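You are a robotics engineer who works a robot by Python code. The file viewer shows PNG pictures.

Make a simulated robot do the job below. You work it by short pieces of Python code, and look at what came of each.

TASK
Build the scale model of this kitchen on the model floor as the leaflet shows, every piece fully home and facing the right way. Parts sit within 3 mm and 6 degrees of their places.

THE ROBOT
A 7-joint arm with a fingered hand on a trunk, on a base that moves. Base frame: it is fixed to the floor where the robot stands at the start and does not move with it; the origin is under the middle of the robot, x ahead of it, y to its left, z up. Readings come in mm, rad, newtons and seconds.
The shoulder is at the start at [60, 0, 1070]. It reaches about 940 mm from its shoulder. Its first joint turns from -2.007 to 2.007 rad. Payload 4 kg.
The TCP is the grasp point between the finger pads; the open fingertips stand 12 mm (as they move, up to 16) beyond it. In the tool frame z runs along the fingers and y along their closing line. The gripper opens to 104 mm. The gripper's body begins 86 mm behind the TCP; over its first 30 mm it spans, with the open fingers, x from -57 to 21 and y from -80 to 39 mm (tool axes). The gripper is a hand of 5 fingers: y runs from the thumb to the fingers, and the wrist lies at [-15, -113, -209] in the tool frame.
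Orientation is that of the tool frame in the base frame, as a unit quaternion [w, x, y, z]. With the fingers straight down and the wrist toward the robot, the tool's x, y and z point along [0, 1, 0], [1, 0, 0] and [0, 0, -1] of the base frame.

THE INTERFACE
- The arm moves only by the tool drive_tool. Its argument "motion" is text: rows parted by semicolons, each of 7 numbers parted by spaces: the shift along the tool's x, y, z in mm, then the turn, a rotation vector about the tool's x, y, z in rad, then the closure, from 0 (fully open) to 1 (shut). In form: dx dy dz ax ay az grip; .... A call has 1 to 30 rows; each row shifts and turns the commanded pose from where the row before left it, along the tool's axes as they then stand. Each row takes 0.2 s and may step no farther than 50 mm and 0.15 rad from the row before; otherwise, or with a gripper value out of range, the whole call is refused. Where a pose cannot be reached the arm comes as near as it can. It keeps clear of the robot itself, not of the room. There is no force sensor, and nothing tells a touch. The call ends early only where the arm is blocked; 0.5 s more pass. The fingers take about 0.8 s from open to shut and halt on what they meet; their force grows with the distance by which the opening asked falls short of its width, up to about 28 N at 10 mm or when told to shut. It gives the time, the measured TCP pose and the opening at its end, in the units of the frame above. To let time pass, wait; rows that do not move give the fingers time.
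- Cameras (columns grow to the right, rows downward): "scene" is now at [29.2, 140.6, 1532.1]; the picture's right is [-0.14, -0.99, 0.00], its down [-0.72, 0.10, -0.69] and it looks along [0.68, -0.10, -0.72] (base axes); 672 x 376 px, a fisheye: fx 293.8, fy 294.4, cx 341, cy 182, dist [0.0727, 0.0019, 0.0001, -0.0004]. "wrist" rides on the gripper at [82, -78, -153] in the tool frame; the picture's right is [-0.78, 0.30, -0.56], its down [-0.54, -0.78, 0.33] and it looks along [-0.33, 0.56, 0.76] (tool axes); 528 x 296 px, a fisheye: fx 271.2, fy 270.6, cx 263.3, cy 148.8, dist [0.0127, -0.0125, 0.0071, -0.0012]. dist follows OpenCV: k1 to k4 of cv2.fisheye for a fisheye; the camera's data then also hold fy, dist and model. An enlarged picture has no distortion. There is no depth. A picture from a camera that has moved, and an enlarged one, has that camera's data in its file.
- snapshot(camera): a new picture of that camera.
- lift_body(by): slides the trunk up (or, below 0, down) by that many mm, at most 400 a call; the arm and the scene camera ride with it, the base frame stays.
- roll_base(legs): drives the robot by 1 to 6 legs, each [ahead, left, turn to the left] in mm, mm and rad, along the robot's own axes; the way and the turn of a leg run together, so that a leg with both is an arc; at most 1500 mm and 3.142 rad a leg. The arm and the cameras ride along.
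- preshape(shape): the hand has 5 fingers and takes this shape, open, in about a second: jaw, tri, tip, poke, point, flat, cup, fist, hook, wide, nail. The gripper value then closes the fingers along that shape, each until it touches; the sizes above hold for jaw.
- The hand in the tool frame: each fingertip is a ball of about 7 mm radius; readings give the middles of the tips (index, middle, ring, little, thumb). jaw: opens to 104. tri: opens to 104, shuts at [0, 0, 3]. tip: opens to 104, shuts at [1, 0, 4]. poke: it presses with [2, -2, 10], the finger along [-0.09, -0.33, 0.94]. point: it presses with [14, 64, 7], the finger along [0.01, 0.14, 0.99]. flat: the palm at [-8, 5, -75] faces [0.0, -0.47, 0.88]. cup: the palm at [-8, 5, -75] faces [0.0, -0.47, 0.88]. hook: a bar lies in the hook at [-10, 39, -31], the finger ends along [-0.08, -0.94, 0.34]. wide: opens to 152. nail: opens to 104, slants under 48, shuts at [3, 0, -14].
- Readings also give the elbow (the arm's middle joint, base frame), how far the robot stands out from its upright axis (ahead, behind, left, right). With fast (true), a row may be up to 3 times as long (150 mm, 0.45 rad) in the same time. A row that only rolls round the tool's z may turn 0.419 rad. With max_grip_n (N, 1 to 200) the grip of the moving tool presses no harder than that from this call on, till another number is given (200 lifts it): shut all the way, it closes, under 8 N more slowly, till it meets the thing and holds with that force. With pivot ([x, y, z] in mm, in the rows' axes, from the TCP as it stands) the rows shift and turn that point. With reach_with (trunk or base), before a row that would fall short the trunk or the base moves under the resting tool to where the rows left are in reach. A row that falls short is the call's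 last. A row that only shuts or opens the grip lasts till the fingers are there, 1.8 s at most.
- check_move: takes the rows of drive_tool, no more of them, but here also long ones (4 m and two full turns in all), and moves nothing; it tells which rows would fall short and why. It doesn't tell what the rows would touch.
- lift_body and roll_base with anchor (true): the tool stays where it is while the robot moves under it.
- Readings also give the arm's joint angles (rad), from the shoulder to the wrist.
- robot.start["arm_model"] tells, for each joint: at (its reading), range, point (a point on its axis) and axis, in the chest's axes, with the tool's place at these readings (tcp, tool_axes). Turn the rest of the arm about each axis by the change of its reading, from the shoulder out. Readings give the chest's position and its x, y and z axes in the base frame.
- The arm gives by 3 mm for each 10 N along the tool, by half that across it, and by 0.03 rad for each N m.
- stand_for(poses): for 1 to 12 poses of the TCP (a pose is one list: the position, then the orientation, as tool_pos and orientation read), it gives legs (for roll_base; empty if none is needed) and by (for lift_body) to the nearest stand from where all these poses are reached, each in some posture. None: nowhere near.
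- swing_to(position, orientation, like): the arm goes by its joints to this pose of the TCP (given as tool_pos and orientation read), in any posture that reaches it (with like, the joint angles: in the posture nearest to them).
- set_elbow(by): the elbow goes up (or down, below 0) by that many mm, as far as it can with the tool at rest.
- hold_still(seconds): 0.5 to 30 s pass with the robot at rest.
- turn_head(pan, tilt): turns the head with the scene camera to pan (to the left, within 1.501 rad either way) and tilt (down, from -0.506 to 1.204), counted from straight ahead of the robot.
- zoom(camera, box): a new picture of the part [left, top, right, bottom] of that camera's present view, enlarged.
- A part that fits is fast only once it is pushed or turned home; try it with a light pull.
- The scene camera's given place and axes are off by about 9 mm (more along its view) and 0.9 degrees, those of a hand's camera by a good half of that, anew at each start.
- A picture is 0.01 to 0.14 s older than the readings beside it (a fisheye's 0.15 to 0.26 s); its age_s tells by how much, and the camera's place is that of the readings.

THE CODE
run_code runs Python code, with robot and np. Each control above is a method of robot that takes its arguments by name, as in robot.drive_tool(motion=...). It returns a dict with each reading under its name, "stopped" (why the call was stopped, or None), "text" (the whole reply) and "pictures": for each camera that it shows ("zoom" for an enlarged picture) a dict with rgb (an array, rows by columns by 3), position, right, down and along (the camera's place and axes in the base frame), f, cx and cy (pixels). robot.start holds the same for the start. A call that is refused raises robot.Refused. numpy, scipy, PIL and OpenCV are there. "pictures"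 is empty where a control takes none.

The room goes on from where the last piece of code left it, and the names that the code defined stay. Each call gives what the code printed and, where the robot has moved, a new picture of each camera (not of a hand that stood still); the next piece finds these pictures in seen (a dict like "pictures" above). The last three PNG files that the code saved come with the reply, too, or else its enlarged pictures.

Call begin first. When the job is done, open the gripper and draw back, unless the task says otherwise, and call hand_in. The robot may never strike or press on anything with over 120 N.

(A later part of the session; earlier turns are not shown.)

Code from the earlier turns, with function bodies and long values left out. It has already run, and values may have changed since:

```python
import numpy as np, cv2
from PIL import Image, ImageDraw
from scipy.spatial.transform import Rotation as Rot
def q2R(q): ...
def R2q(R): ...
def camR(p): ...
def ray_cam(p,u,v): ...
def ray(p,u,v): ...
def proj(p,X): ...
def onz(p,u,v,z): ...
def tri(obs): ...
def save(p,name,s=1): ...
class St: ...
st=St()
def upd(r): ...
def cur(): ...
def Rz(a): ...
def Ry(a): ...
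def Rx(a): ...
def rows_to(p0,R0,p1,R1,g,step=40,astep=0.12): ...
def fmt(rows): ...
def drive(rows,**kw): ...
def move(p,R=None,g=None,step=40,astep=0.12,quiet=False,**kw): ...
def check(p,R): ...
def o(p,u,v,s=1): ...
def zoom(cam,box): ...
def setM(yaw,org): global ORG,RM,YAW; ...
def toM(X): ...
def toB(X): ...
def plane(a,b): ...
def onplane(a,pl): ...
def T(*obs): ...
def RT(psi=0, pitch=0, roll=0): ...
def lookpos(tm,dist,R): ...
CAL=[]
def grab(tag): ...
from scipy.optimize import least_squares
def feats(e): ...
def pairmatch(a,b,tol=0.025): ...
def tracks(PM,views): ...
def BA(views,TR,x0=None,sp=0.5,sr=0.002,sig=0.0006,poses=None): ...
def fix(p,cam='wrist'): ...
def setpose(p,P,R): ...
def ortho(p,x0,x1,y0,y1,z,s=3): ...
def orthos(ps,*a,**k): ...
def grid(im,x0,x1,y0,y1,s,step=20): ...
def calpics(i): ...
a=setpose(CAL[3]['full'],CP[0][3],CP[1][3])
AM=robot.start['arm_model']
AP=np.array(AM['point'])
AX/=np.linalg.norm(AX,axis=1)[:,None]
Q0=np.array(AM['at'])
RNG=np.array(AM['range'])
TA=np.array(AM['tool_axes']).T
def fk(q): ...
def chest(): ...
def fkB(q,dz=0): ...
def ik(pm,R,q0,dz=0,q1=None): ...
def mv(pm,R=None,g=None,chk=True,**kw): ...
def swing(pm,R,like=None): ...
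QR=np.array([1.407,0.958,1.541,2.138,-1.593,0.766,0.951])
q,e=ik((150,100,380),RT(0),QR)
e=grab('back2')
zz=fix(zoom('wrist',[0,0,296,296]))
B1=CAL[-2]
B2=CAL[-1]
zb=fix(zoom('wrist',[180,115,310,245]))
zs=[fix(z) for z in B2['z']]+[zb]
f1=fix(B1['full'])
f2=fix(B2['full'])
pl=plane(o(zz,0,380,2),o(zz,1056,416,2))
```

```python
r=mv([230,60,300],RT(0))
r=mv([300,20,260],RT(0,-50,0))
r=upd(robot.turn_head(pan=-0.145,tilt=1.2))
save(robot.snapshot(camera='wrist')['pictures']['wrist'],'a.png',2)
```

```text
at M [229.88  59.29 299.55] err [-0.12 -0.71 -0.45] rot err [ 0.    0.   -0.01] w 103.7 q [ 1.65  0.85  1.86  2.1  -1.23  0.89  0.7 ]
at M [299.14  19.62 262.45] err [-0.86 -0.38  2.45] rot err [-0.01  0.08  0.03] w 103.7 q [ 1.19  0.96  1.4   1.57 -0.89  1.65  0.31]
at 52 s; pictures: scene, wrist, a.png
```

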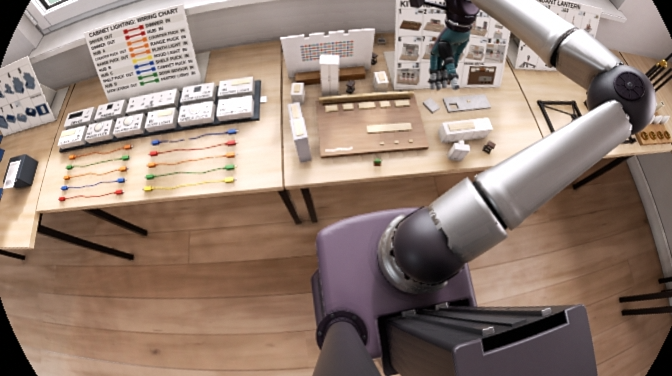

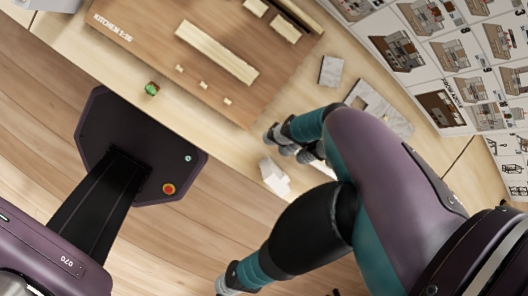

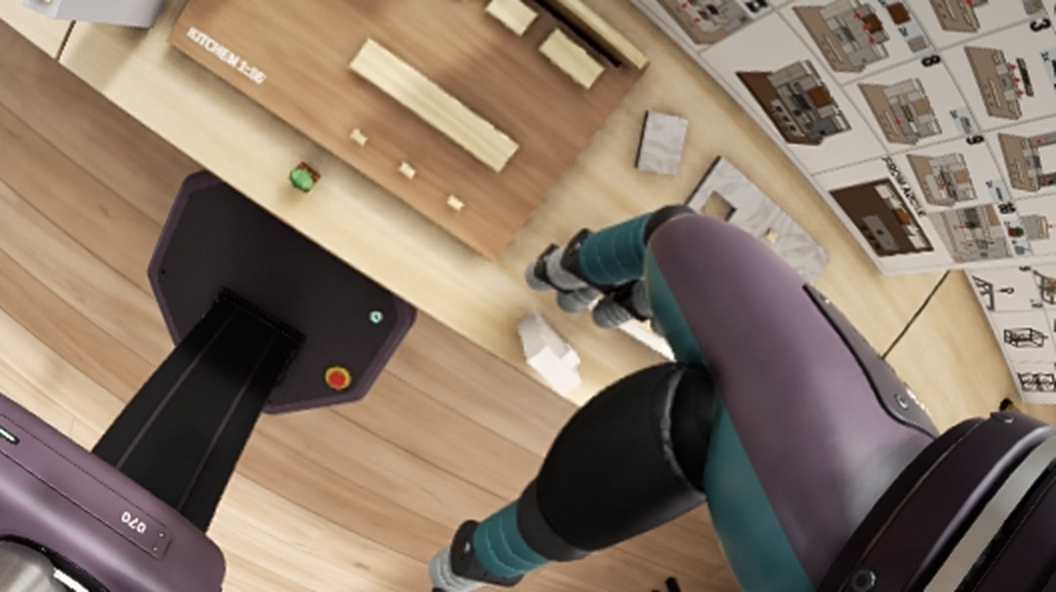

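```python
Wb=fix(seen['wrist']); Sb=seen['scene']
def toRob(X):
    x,y,h=st.r['robot x, y, heading']; return (np.array(X)-[x,y,0])@Rz(np.degrees(h))
for z in (200,250,300,350):
    print(z,[toRob(onz(*o(Wb,u,v,2),z)).round() for u,v in [(225,292),(303,340),(150,270),(415,320),(185,178),(362,398)]])
r=mv([330,0,150],RT(-20,-75,0))
Wc=fix(robot.snapshot(camera='wrist')['pictures']['wrist']); save(Wc,'a.png',2)
```

```text
200 [array([-73.,  91., 200.]), array([-76., -93., 200.]), array([-125.,  259.,  200.]), array([  86., -260.,  200.]), array([ 86., 265., 200.]), array([-128., -259.,  200.])]
250 [array([-44.,  83., 250.]), array([-46., -92., 250.]), array([-93., 241., 250.]), array([ 107., -250.,  250.]), array([107., 247., 250.]), array([ -96., -249.,  250.])]
300 [array([-14.,  74., 300.]), array([-16., -92., 300.]), array([-61., 224., 300.]), array([ 128., -241.,  300.]), array([129., 229., 300.]), array([ -64., -240.,  300.])]
350 [array([ 15.,  65., 350.]), array([ 13., -91., 350.]), array([-29., 206., 350.]), array([ 149., -231.,  350.]), array([150., 211., 350.]), array([ -31., -230.,  350.])]
at M [331.36  -0.32 150.05] err [ 1.36 -0.32  0.05] rot err [-0.17 -0.03 -0.11] w 103.7 q [ 1.07  1.27  1.09  1.32 -0.83  1.8   0.46]
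at 54 s; pictures: scene, wrist, a.png
```

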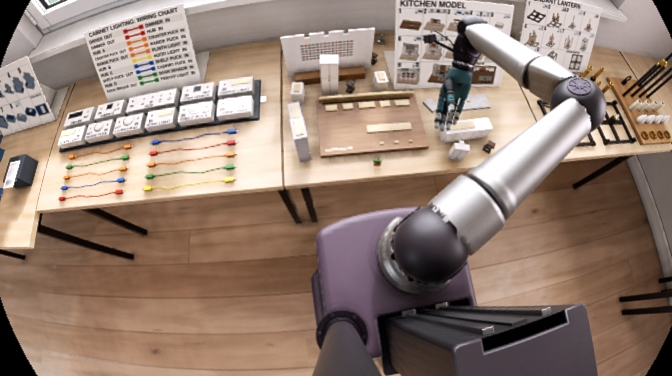

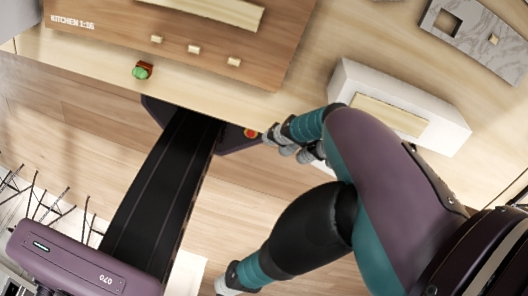

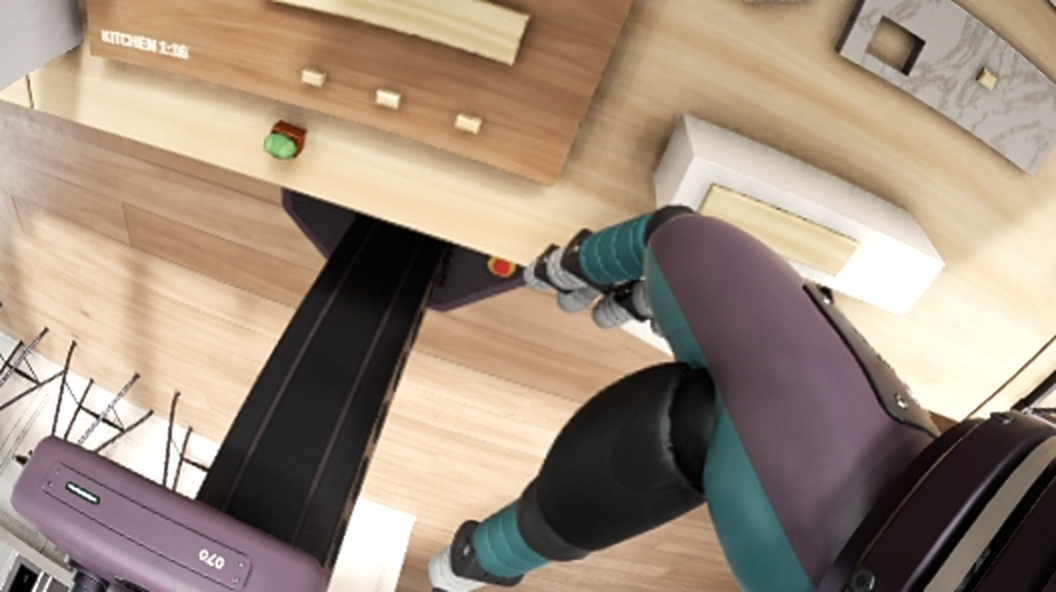

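```python
Xl,e=tri([o(Wb,133,521,2),o(Wc,211,556,2)]); print('label',toRob(Xl),e)
x,y,h=st.r['robot x, y, heading']; n=np.array([np.cos(h),np.sin(h),0])
for uv in [(50,437),(200,500),(322,567),(15,500)]: print(toRob(onplane(o(Wc,*uv,2),(Xl,n))))
print('table edge',[toM(onz(*o(Wc,*uv,2),724.5)) for uv in [(30,108),(520,264)]])
r=mv([330,0,300],cur()[1])
r=mv([150,0,330],RT(0))
upd(robot.turn_head(pan=-0.3,tilt=0.8))
print(toRob(cur()[0]))
```

```text
label [154.92 -30.73 922.22] [0.92 0.92]
[154.92 144.26 896.11]
[154.92  -4.37 885.44]
[ 154.92 -107.38  899.38]
[154.92 142.36 958.25]
table edge [array([-108.53,  -71.16,  -12.15]), array([327.94, -72.38, -12.15])]
at M [328.36   0.46 299.95] err [-1.64  0.46 -0.05] rot err [ 0.11 -0.02 -0.11] w 103.7 q [ 1.01  0.91  0.96  1.25 -0.53  1.96  0.32]
at M [149.76  -1.84 328.35] err [-0.24 -1.84 -1.65] rot err [ 0.07 -0.09  0.4 ] w 103.7 q [ 1.97  0.59  2.25  2.25 -0.9   0.79  0.75]
[ 396.12   -3.81 1065.  ]
at 60 s; pictures: scene, wrist
```

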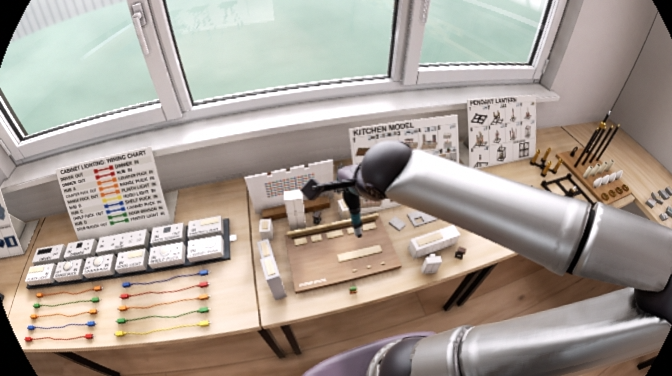

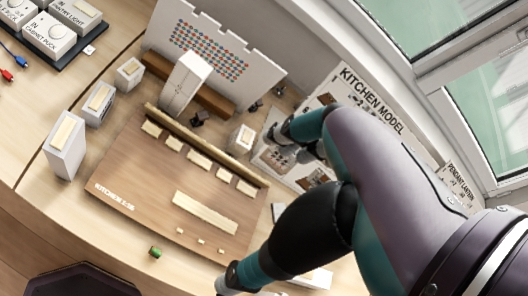

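```python
r=mv([100,60,400],RT(60,0,0))
r=upd(robot.turn_head(pan=-0.2,tilt=0.7))
def zat(cam,pm,half,p=None):
    if p is None: p=robot.snapshot(camera=cam)['pictures'][cam]
    p=fix(p,cam); u,v=proj(p,toB(pm))[0]; h,w=p['rgb'].shape[:2]
    u=np.clip(u,half,w-half); v=np.clip(v,half,h-half)
    return fix(zoom(cam,[u-half,v-half,u+half,v+half]),cam)
def grip(g,**kw):
    st.grip=g; r=drive([[0,0,0,0,0,0,g]],**kw); return r
def shape(s):
    st.grip=0.0; return upd(robot.preshape(shape=s))
def sheet(ps,name,n=3,sz=500):
    W=Image.new('RGB',(sz*min(n,len(ps)),sz*((len(ps)+n-1)//n)))
    for i,p in enumerate(ps):
        im=p if isinstance(p,Image.Image) else Image.fromarray(p['rgb']); W.paste(im.resize((sz,int(sz*im.height/im.width)),Image.LANCZOS),(sz*(i%n),sz*(i//n)))
    W.save(name)
HP=[];HW=[];FT={}
for sh in ['jaw','tri','tip','nail']:
    shape(sh)
    for g in (0,0.3,0.5,0.7,0.9,1.0):
        r=grip(g); r=upd(robot.hold_still(seconds=0.5)); FT[sh,g]=np.array(r['fingertips']); print(sh,g,r['gripper_width'],r['fingertips'])
        if g==0.5:
            HP.append(zat('scene',toM(cur()[0]+cur()[1]@[0,-40,-90]),95)); HW.append(fix(zoom('wrist',[150,50,390,290])))
r=shape('point'); print(r['fingertips']); HP.append(zat('scene',toM(cur()[0]+cur()[1]@[0,-40,-90]),95)); HW.append(fix(zoom('wrist',[150,50,390,290])))
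r=shape('poke'); print(r['fingertips']); HP.append(zat('scene',toM(cur()[0]+cur()[1]@[0,-40,-90]),95)); HW.append(fix(zoom('wrist',[150,50,390,290])))
sheet(HP,'a.png'); sheet(HW,'b.png')
```

```text
at M [100.3   62.34 400.85] err [0.3  2.34 0.85] rot err [-0.15 -0.06 -0.18] w 103.7 q [ 1.23  1.03  2.01  1.73 -0.76  1.24 -0.29]
jaw 0 103.7 [[6.7, 57.9, 2.5], [-10.8, 59.1, 4.1], [-27.7, 58.5, -0.3], [-42.7, 57.4, -18.7], [0.4, -59.1, 2.4]]
jaw 0.3 72.4 [[6.7, 42.4, 4.1], [-11.1, 42.5, 3.2], [-27.3, 44.7, 0.3], [-41.5, 42.6, -13.3], [0.1, -43.0, 3.0]]
jaw 0.5 51.5 [[6.1, 33.5, 4.3], [-11.7, 32.8, 4.3], [-27.4, 33.9, 0.2], [-42.9, 36.2, -12.0], [-0.6, -34.1, 3.3]]
jaw 0.7 32.1 [[6.1, 21.4, 3.4], [-11.1, 23.8, 4.2], [-27.1, 24.6, 0.1], [-42.0, 24.6, -12.7], [-0.6, -23.9, 3.6]]
jaw 0.9 9.2 [[5.9, 12.3, 4.2], [-11.4, 12.8, 4.4], [-27.6, 13.4, 1.7], [-41.4, 14.2, -12.5], [-0.2, -13.7, 2.8]]
jaw 1.0 0.0 [[5.8, 6.6, 5.3], [-11.4, 2.5, 3.0], [-26.4, 3.7, 0.8], [-43.2, 6.3, -12.2], [-0.7, 0.8, 0.3]]
tri 0 97.7 [[7.5, 55.4, 4.7], [-9.1, 59.5, 3.0], [-25.1, -7.4, -54.4], [-36.4, -8.0, -60.5], [0.1, -59.8, 2.5]]
tri 0.3 72.6 [[8.1, 43.0, 4.0], [-8.7, 43.1, 3.2], [-24.6, -6.6, -53.8], [-36.1, -8.9, -62.1], [-0.2, -44.4, 2.6]]
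tri 0.5 52.0 [[8.2, 32.8, 4.0], [-9.5, 33.2, 4.1], [-25.2, -7.6, -55.7], [-36.1, -8.9, -62.1], [0.5, -33.9, 2.5]]
tri 0.7 31.6 [[8.8, 23.2, 4.7], [-8.3, 22.9, 4.3], [-25.2, -7.6, -55.7], [-36.1, -8.9, -62.1], [0.7, -23.9, 2.2]]
tri 0.9 10.8 [[7.4, 12.3, 3.9], [-8.5, 12.3, 3.6], [-25.2, -7.6, -55.7], [-36.1, -8.9, -62.1], [-0.3, -12.9, 3.1]]
tri 1.0 0.0 [[7.1, 5.1, 5.2], [-9.2, -3.0, 0.8], [-23.7, -7.2, -63.1], [-36.3, -7.0, -68.2], [1.2, 3.3, 0.4]]
tip 0 91.0 [[0.0, 58.0, 1.6], [-8.1, -3.4, -46.8], [-24.9, -7.2, -54.4], [-37.0, -7.5, -61.6], [-0.6, -59.1, 0.8]]
tip 0.3 73.0 [[0.5, 42.7, 4.0], [-8.8, -3.8, -47.2], [-24.9, -7.2, -54.4], [-37.0, -7.5, -61.6], [0.4, -43.6, 2.8]]
tip 0.5 51.8 [[0.2, 33.6, 4.2], [-9.0, -4.5, -48.4], [-25.2, -6.4, -55.3], [-37.0, -7.5, -61.6], [-0.2, -33.5, 3.0]]
tip 0.7 29.9 [[0.5, 22.0, 4.6], [-9.1, -3.8, -47.4], [-25.2, -6.4, -55.3], [-35.9, -9.2, -62.3], [0.4, -23.3, 2.6]]
tip 0.9 10.8 [[1.0, 11.9, 4.0], [-9.1, -3.8, -47.4], [-25.2, -6.4, -55.3], [-36.4, -8.2, -61.9], [-0.2, -13.9, 2.4]]
tip 1.0 0.0 [[1.5, 3.6, 3.7], [-8.0, -3.4, -53.1], [-25.1, -6.1, -60.6], [-35.6, -6.8, -67.0], [-3.7, -4.9, 2.7]]
nail 0 94.2 [[-0.7, 53.5, 4.3], [-9.2, -4.0, -47.9], [-24.2, -6.7, -55.2], [-36.2, -7.5, -62.6], [-1.0, -60.4, 0.9]]
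nail 0.3 71.7 [[-0.2, 44.1, 4.3], [-9.2, -4.0, -47.9], [-24.2, -6.7, -55.2], [-36.2, -7.5, -62.6], [-0.1, -43.8, 3.7]]
nail 0.5 52.6 [[-0.7, 32.9, -10.6], [-9.1, -4.3, -46.3], [-24.2, -6.7, -55.2], [-36.2, -7.5, -62.6], [0.9, -34.0, -11.0]]
nail 0.7 30.6 [[2.2, 22.6, -12.9], [-9.1, -4.3, -46.3], [-24.2, -6.7, -55.2], [-36.6, -8.6, -61.0], [1.1, -23.0, -15.8]]
nail 0.9 10.6 [[3.3, 12.0, -13.8], [-9.1, -4.3, -46.3], [-24.2, -6.7, -55.2], [-36.4, -8.2, -61.2], [2.5, -12.8, -15.5]]
nail 1.0 0.1 [[4.4, 3.3, -13.9], [-8.0, -3.4, -54.5], [-24.4, -6.3, -62.0], [-35.8, -6.9, -67.0], [3.1, -6.2, -14.7]]
[[13.3, 64.1, -0.1], [-9.4, -8.1, -51.9], [-25.7, -10.6, -58.6], [-37.9, -10.4, -59.6], [17.4, 33.6, -27.1]]
[[2.2, 6.9, 5.7], [-9.2, -2.6, -42.1], [-25.3, -7.3, -51.8], [-37.7, -7.7, -54.6], [10.1, 1.3, -39.2]]
at 111 s; pictures: scene, wrist, a.png, b.png
```

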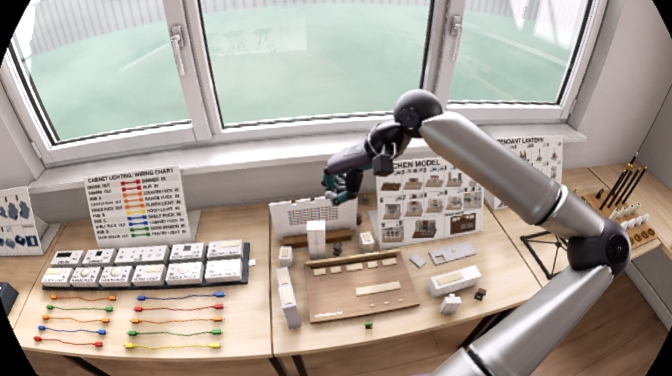

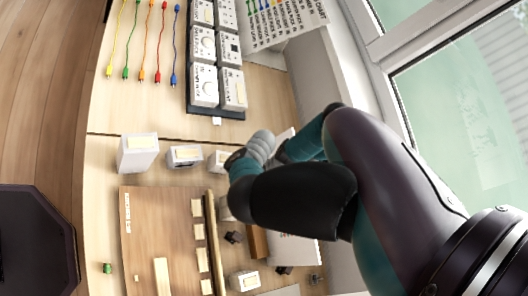

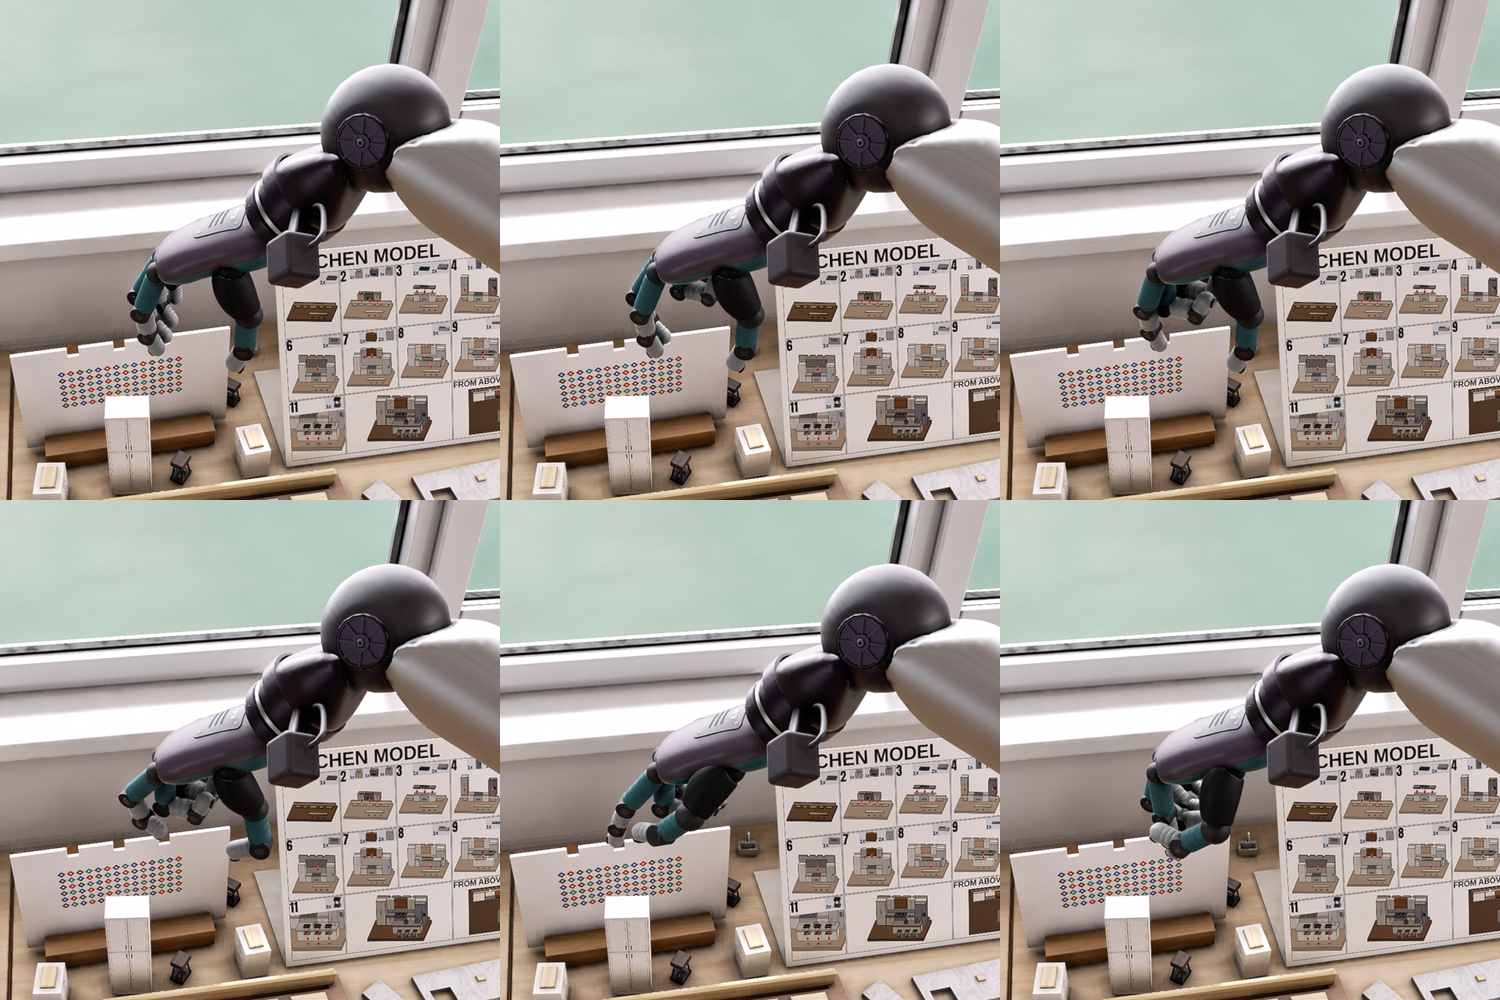

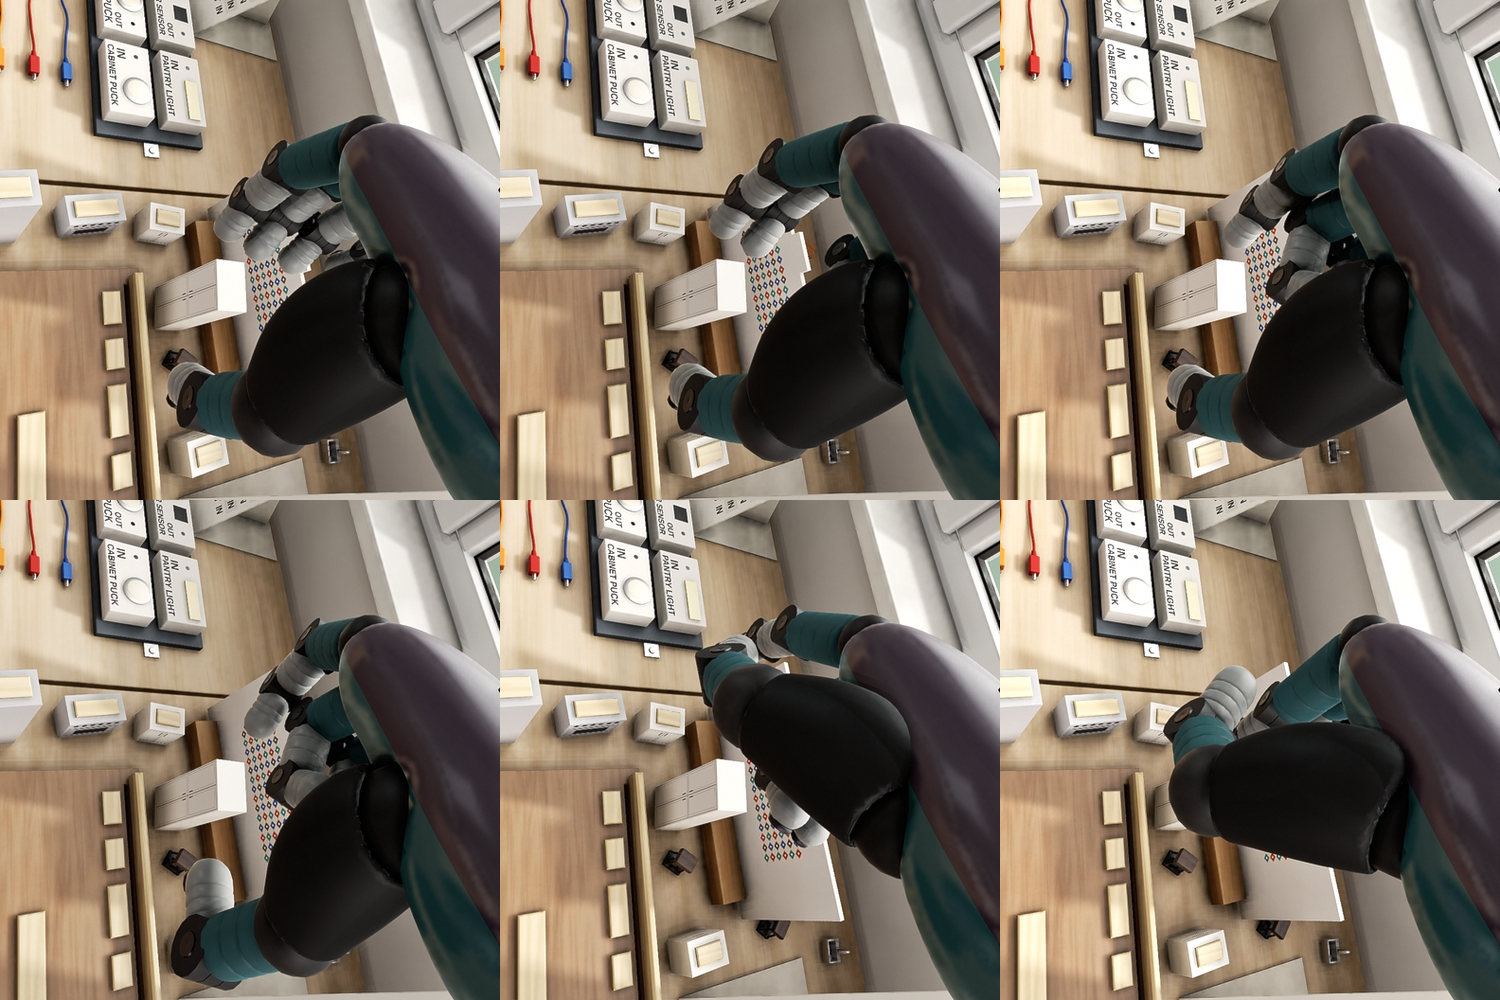

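```python
src3=r'''
def capsule(a,b,r0,r1=None,n=None):
    a=np.array(a,float);b=np.array(b,float); r1=r0 if r1 is None else r1
    n=n or int(np.linalg.norm(b-a)/(0.6*min(r0,r1)))+2
    return [list(a+(b-a)*t)+[r0+(r1-r0)*t] for t in np.linspace(0,1,n)]
def hand_spheres(sh='tri',w=52):
    h=w/2+7; S={}
    if sh=='point':
        S['fing']=capsule([13,64,0],[10,50,-30],7.5,9)+capsule([10,50,-30],[8,28,-66],9,11)
        S['thumb']=capsule([17,33,-27],[18,8,-30],8,10)+capsule([18,8,-30],[8,-38,-85],11,18)
        fx=[];cx=[-10,-26,-40]
    else:
        fx={'tri':[8,-9],'tip':[0],'nail':[0],'jaw':[7,-11,-28,-43]}[sh]; cx={'tri':[-26,-40],'tip':[-10,-26,-40],'nail':[-10,-26,-40],'jaw':[]}[sh]
        S['fing']=[]
        for x in fx:
            k=[x,max(h+10,0.5*h+28),-32]; S['fing']+=capsule([x,h,4],k,7.2,9.5)+capsule(k,[x if sh!='tip' else 8,28,-66],9.5,11)
        S['thumb']=capsule([0,-h,3],[1,-h-9,-14],7.2,9.5)+capsule([1,-h-9,-14],[4,-0.6*h-24,-48],9.5,11)+capsule([4,-0.6*h-24,-48],[6,-36,-88],14,18)
    S['curl']=[]
    for x in cx: S['curl']+=capsule([x,-6,-50],[x,8,-32 if x>-20 else -38],8,9)+capsule([x,8,-32 if x>-20 else -38],[x,28,-66],9,11)
    S['palm']=[]
    for x in (5,-17,-40): S['palm']+=capsule([x,20,-76],[x*0.7-5,-52,-128],17,20)
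    S['wrist']=capsule([-15,-60,-138],[-15,-95,-185],36,40)+[[-15,-113,-209,47]]
    S['cam']=[[86,-85,-163,27]]+capsule([86,-85,-175],[15,-80,-165],12)
    return S
def arm_spheres(q,dz=0):
    p,R,pts=fkB(q,dz); pts=toM(pts)
    return {'fore':capsule(pts[3],pts[5],50,38),'elbow':[list(pts[3])+[60]],'upper':capsule(pts[1],pts[3],60,50)}
def tool_spheres(pm,R,sh='tri',w=52):
    RmT=RM.T@R; out={}
    for k,v in hand_spheres(sh,w).items():
        if len(v):
            v=np.array(v); out[k]=np.c_[v[:,:3]@RmT.T+pm,v[:,3]]
    return out
OBS={}
def addbox(name,c,size,yaw=0,R=None): OBS[name]=(np.array(c,float),np.array(size,float)/2,Rz(yaw) if R is None else R)
def boxdist(P,b):
    c,h,R=b; d=np.abs((P-c)@R)-h
    return np.linalg.norm(np.maximum(d,0),axis=1)+np.minimum(d.max(1),0)
def clear(pm,R,q=None,sh='tri',w=52,skip=(),dz=0):
    S=tool_spheres(np.array(pm,float),R,sh,w)
    if q is not None: S.update(arm_spheres(q,dz))
    out=[]
    for k,v in S.items():
        v=np.array(v)
        for n,b in OBS.items():
            if n in skip: continue
            out.append((round(float((boxdist(v[:,:3],b)-v[:,3]).min()),1),k,n))
    out.sort(); return out
def drawsph(p,S,s=1):
    I=Image.fromarray(p['rgb']); I=I.resize((int(I.width*s),int(I.height*s)),Image.LANCZOS); d=ImageDraw.Draw(I)
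    for k,v in S.items():
        for x in np.array(v):
            X=toB(x[:3]); u=(proj(p,X)[0]+.5)*s; dd=X-p['position']; n=np.cross(dd,p['down']); n/=np.linalg.norm(n)
            r=np.linalg.norm((proj(p,X+n*x[3])[0]+.5)*s-u); d.ellipse([u[0]-r,u[1]-r,u[0]+r,u[1]+r],outline=(255,255,0))
    return I
'''
open('h3.py','w').write(src3); exec(src3)
r=shape('tri'); r=grip(0.5)
zA=zoom('scene',[270,200,430,360]); save(zA,'b.png',2)
p=zat('scene',toM(cur()[0]+cur()[1]@[0,-40,-90]),95)
S=tool_spheres(toM(cur()[0]),cur()[1]); S.update(arm_spheres(st.r['joint angles']))
drawsph(p,S,1.5).save('a.png')
```

```text
at 113 s; pictures: scene, wrist, b.png, a.png
```

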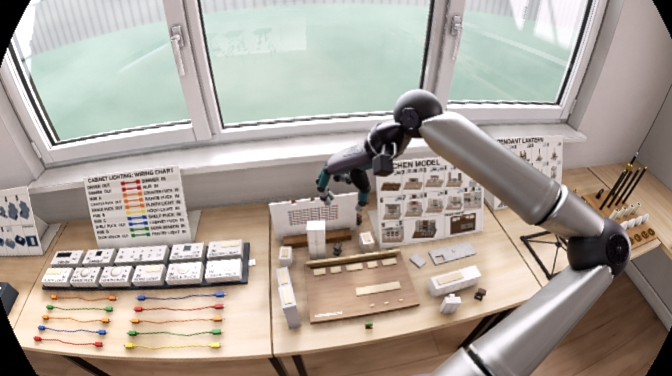

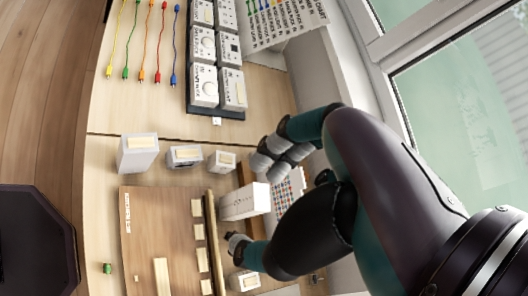

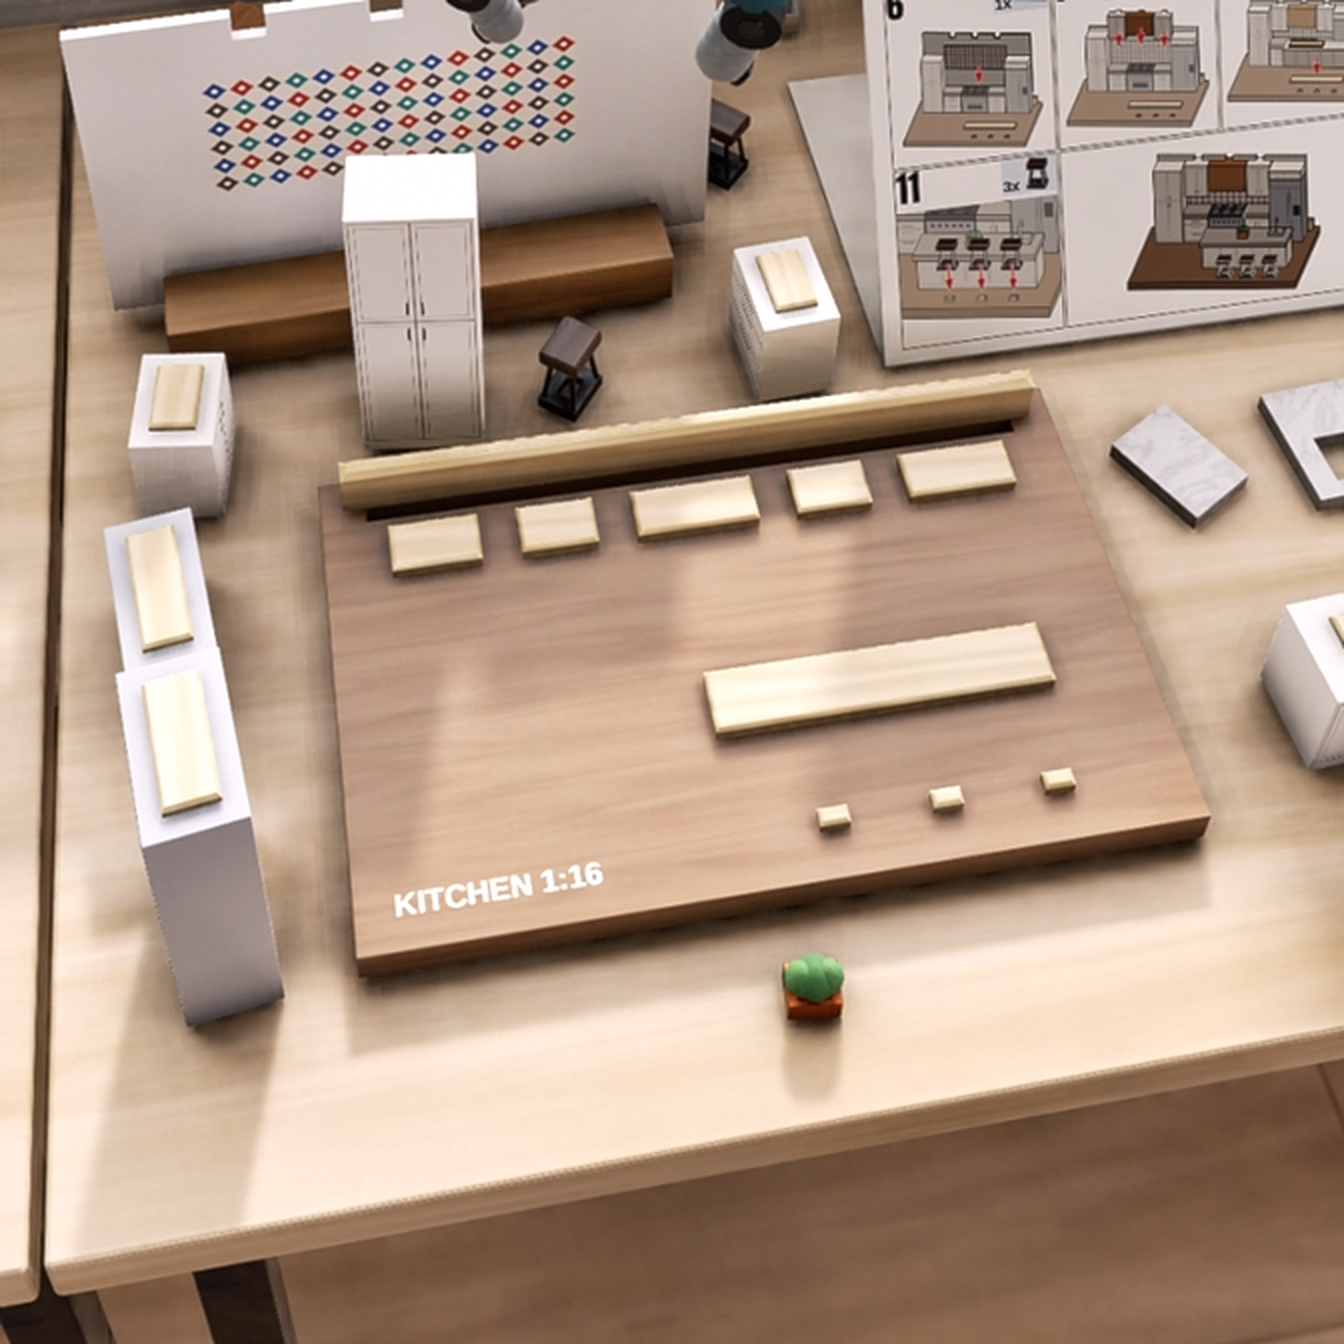

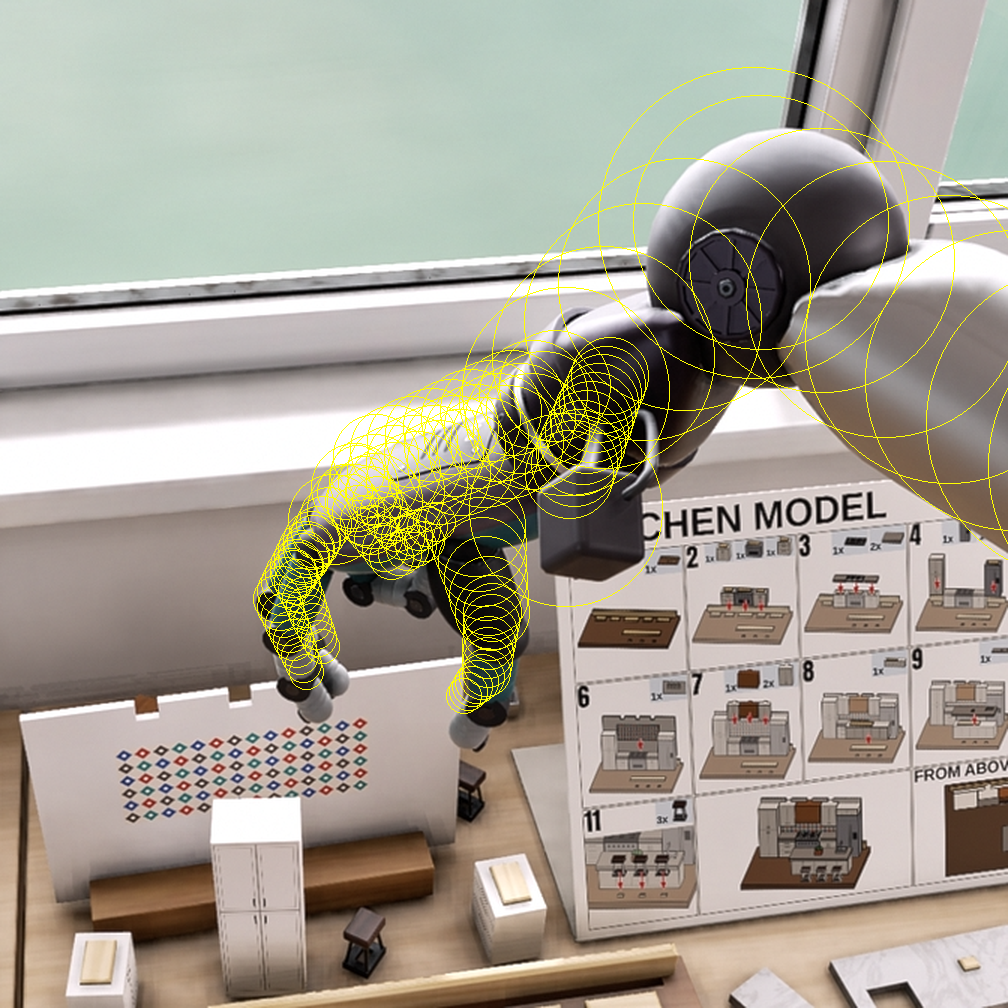

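```python
ZT=-12.2
addbox('table',[270,235,ZT-15],[2400,612,30]); addbox('floor',[164,100,-6],[328,200,12]); addbox('rail',[164,198,10],[324,8,20])
addbox('sill',[270,615,193],[2400,210,50]); addbox('roomwall',[270,660,-100],[2400,200,560]); addbox('window',[270,700,900],[2400,200,1400])
lb=np.array([265,230,-10]); lt=np.array([265,392,245]); ang=np.degrees(np.arctan2(lt[1]-lb[1],lt[2]-lb[2]))
addbox('leaflet',(lb+lt)/2+[195,0,0],[390,6,np.linalg.norm(lt-lb)],R=Rx(-ang))
addbox('leaflet2',(lb+lt)/2+[600,40,0],[300,60,np.linalg.norm(lt-lb)],R=Rx(-ang))
addbox('chart',(lb+lt)/2+[-820,40,0],[480,80,np.linalg.norm(lt-lb)],R=Rx(-ang))
addbox('wiring',[-480,190,10],[700,200,45])
addbox('strut',[350,345,35],[5,150,100])
addbox('wall',[54,329,82],[288,7,186],1.5); addbox('holder',[55,332,2],[250,85,28],1.5)
addbox('pantry',[58,248,58],[52,42,142],-5); addbox('fridge',[-55,25,52],[42,62,130],0); addbox('oven',[-60,140,18],[42,66,60],8)
addbox('doorcab',[-62,235,18],[42,48,60],-8); addbox('drawcab',[228,255,18],[42,48,60],0); addbox('island',[440,45,18],[160,46,60],0); addbox('upcabR',[410,-25,22],[48,34,68],-10)
st.sh='tri'
def width(): return st.r['gripper_width']
def pathclear(pm,R,w=None,skip=(),n=None):
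    p0,R0=cur(); p0=toM(p0); pm=np.array(pm,float); rv=Rot.from_matrix(R0.T@R).as_rotvec()
    n=n or int(max(np.linalg.norm(pm-p0)/15,np.linalg.norm(rv)/0.08))+1; worst=[]; q=np.array(st.r['joint angles'])
    for t in np.linspace(0,1,n+1)[1:]:
        Rt=R0@Rot.from_rotvec(rv*t).as_matrix(); pt=p0+(pm-p0)*t
        q,e=ik(pt,Rt,q)
        worst+=clear(pt,Rt,q,st.sh,width() if w is None else w,skip)[:4]
    worst.sort(); out=[];sn=set()
    for x in worst:
        if x[1:] not in sn: sn.add(x[1:]); out.append(x)
    return out[:4]
def go(pm,R=None,g=None,margin=8,skip=(),**kw):
    R=cur()[1] if R is None else R
    c=pathclear(pm,R,skip=skip,w=None if g is None else max(width(),104*(1-g)))
    if c[0][0]<margin: raise RuntimeError('too close: %s'%c)
    return mv(pm,R,g,**kw)
def shape(s):
    st.grip=0.0; st.sh=s; return upd(robot.preshape(shape=s))
R=RT(-35,30,0)
go([200,30,330],RT(0))
p=lookpos((400,300,100),330,R); print(p)
go(p,R); upd(robot.hold_still(seconds=0.5)); e=grab('leaf1')
LP=lambda X,s: np.array([X,0,0])+[0,230,-10]+(lt-lb)*s
save(zat('wrist',LP(385,0.73),44),'a.png',2); save(zat('wrist',LP(310,0.2),44),'b.png',2); save(zat('wrist',LP(430,0.2),44),'c.png',2)
```

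```text
at M [199.66  28.8  333.15] err [-0.34 -1.2   3.15] rot err [-0.03  0.41 -0.17] w 51.0 q [ 1.81  0.73  2.06  2.15 -1.04  0.88  0.69]
[413.56 149.94 211.23]
at M [415.33 150.83 210.05] err [ 1.77  0.89 -1.18] rot err [ 0.14 -0.43  0.29] w 51.0 q [ 1.45  1.06  1.25  2.1  -2.65  1.    1.93]
at 118 s; pictures: scene, wrist, a.png, b.png, c.png
```

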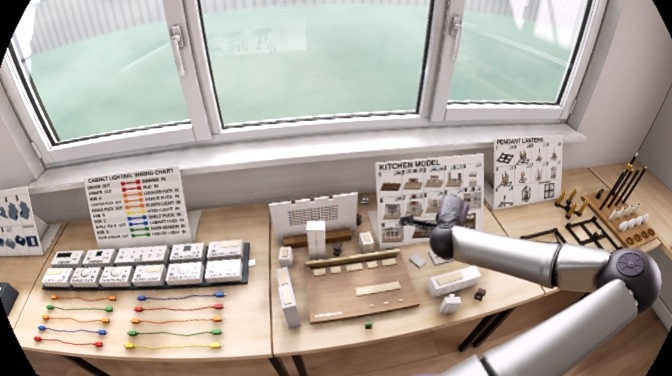

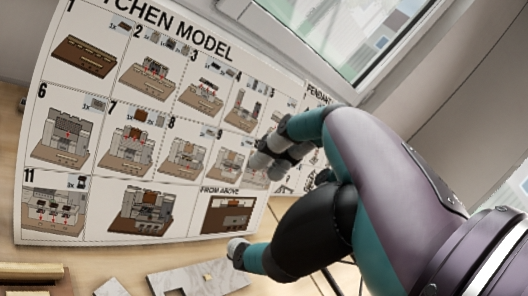

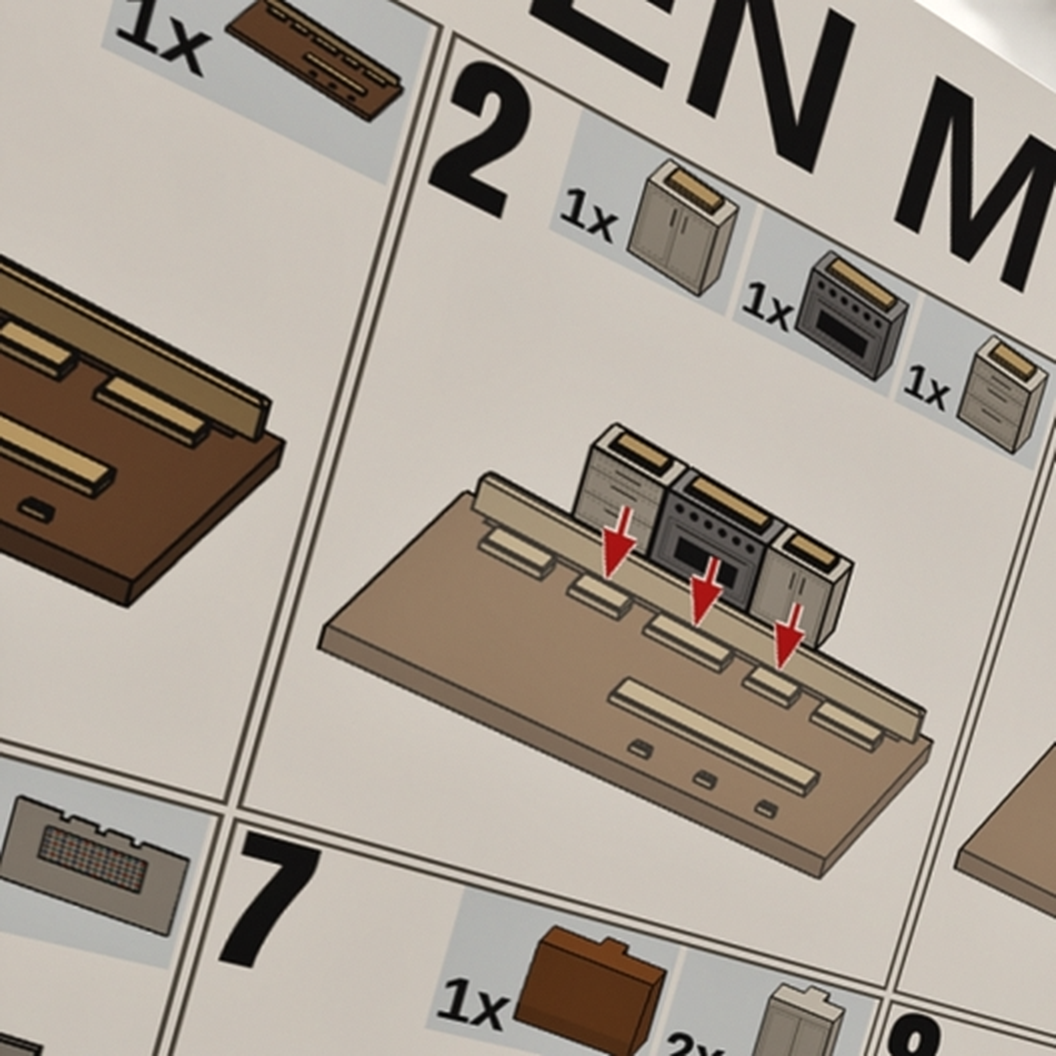

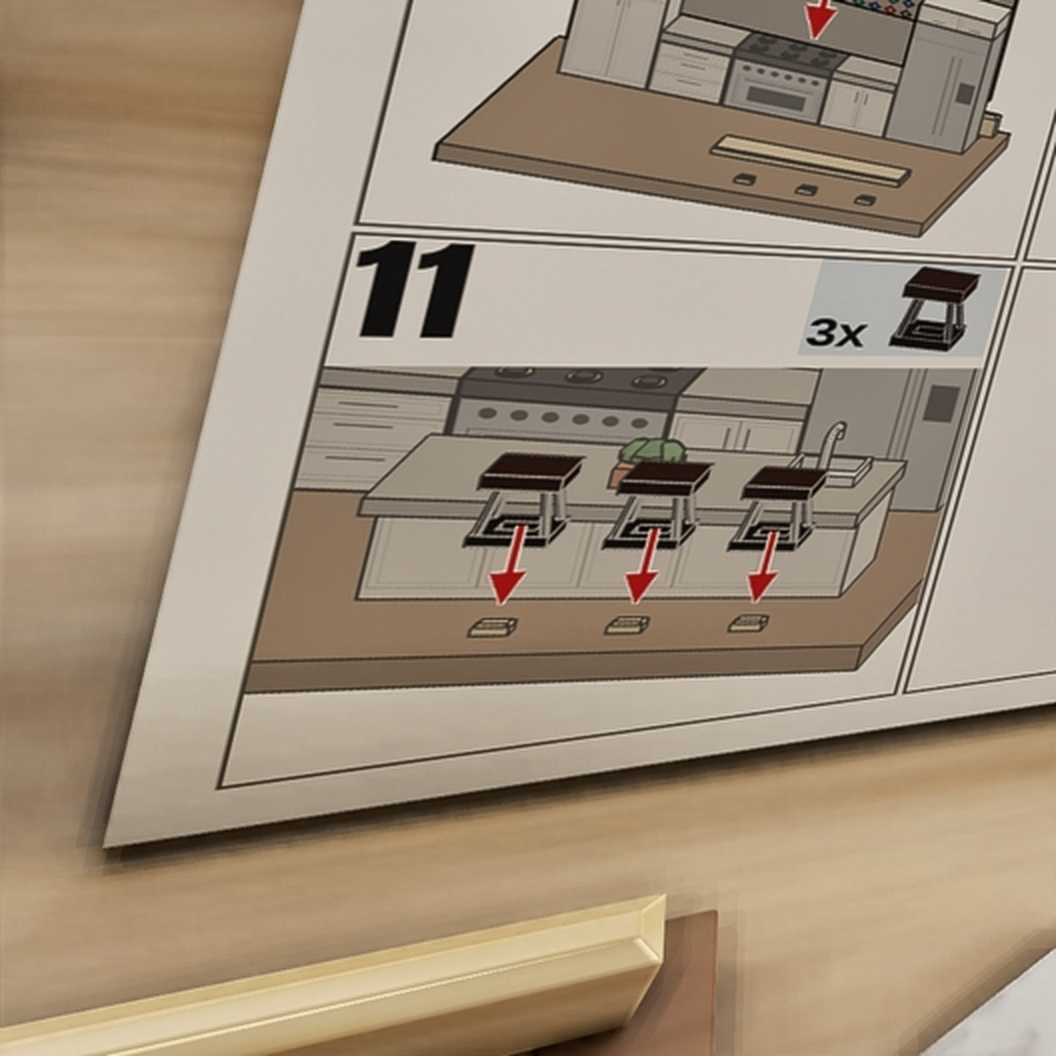

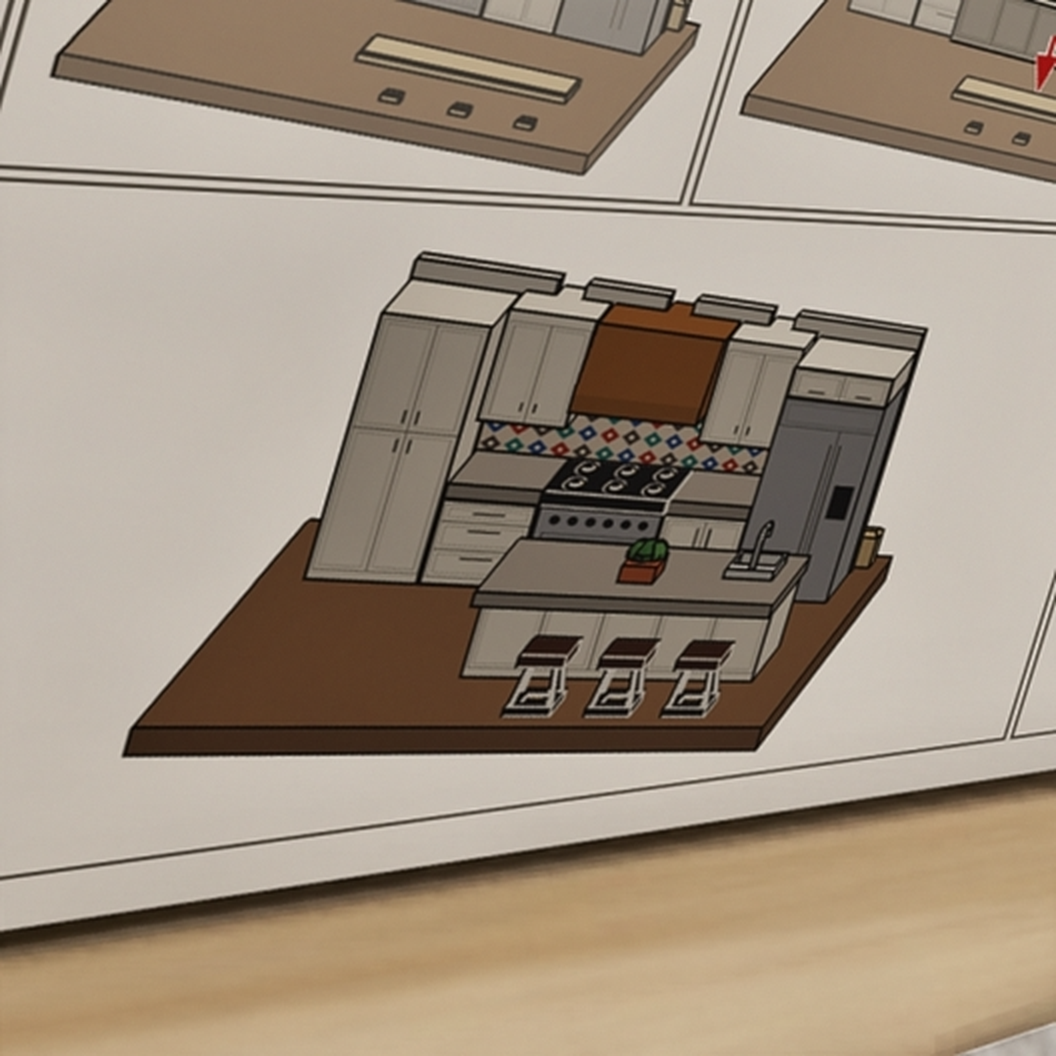

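```python
pa=zat('wrist',LP(385,0.47),44)
go([560,170,215],R); upd(robot.hold_still(seconds=0.5)); e=grab('leaf2')
pb=zat('wrist',LP(535,0.47),44); pc=zat('wrist',LP(610,0.47),44); pd=zat('wrist',LP(580,0.2),48); pe=zat('wrist',LP(470,0.73),44); pf=zat('wrist',LP(465,0.47),44)
sheet([pa,pb],'a.png',2,800); sheet([pc,pd],'b.png',2,800); sheet([pe,pf],'c.png',2,800)
```

```text
at M [560.64 169.32 215.15] err [ 0.64 -0.68  0.15] rot err [ 0.04  0.1  -0.1 ] w 51.0 q [ 1.55  1.11  1.17  1.75 -2.64  0.6   1.77]
at 120 s; pictures: scene, wrist, a.png, b.png, c.png
```

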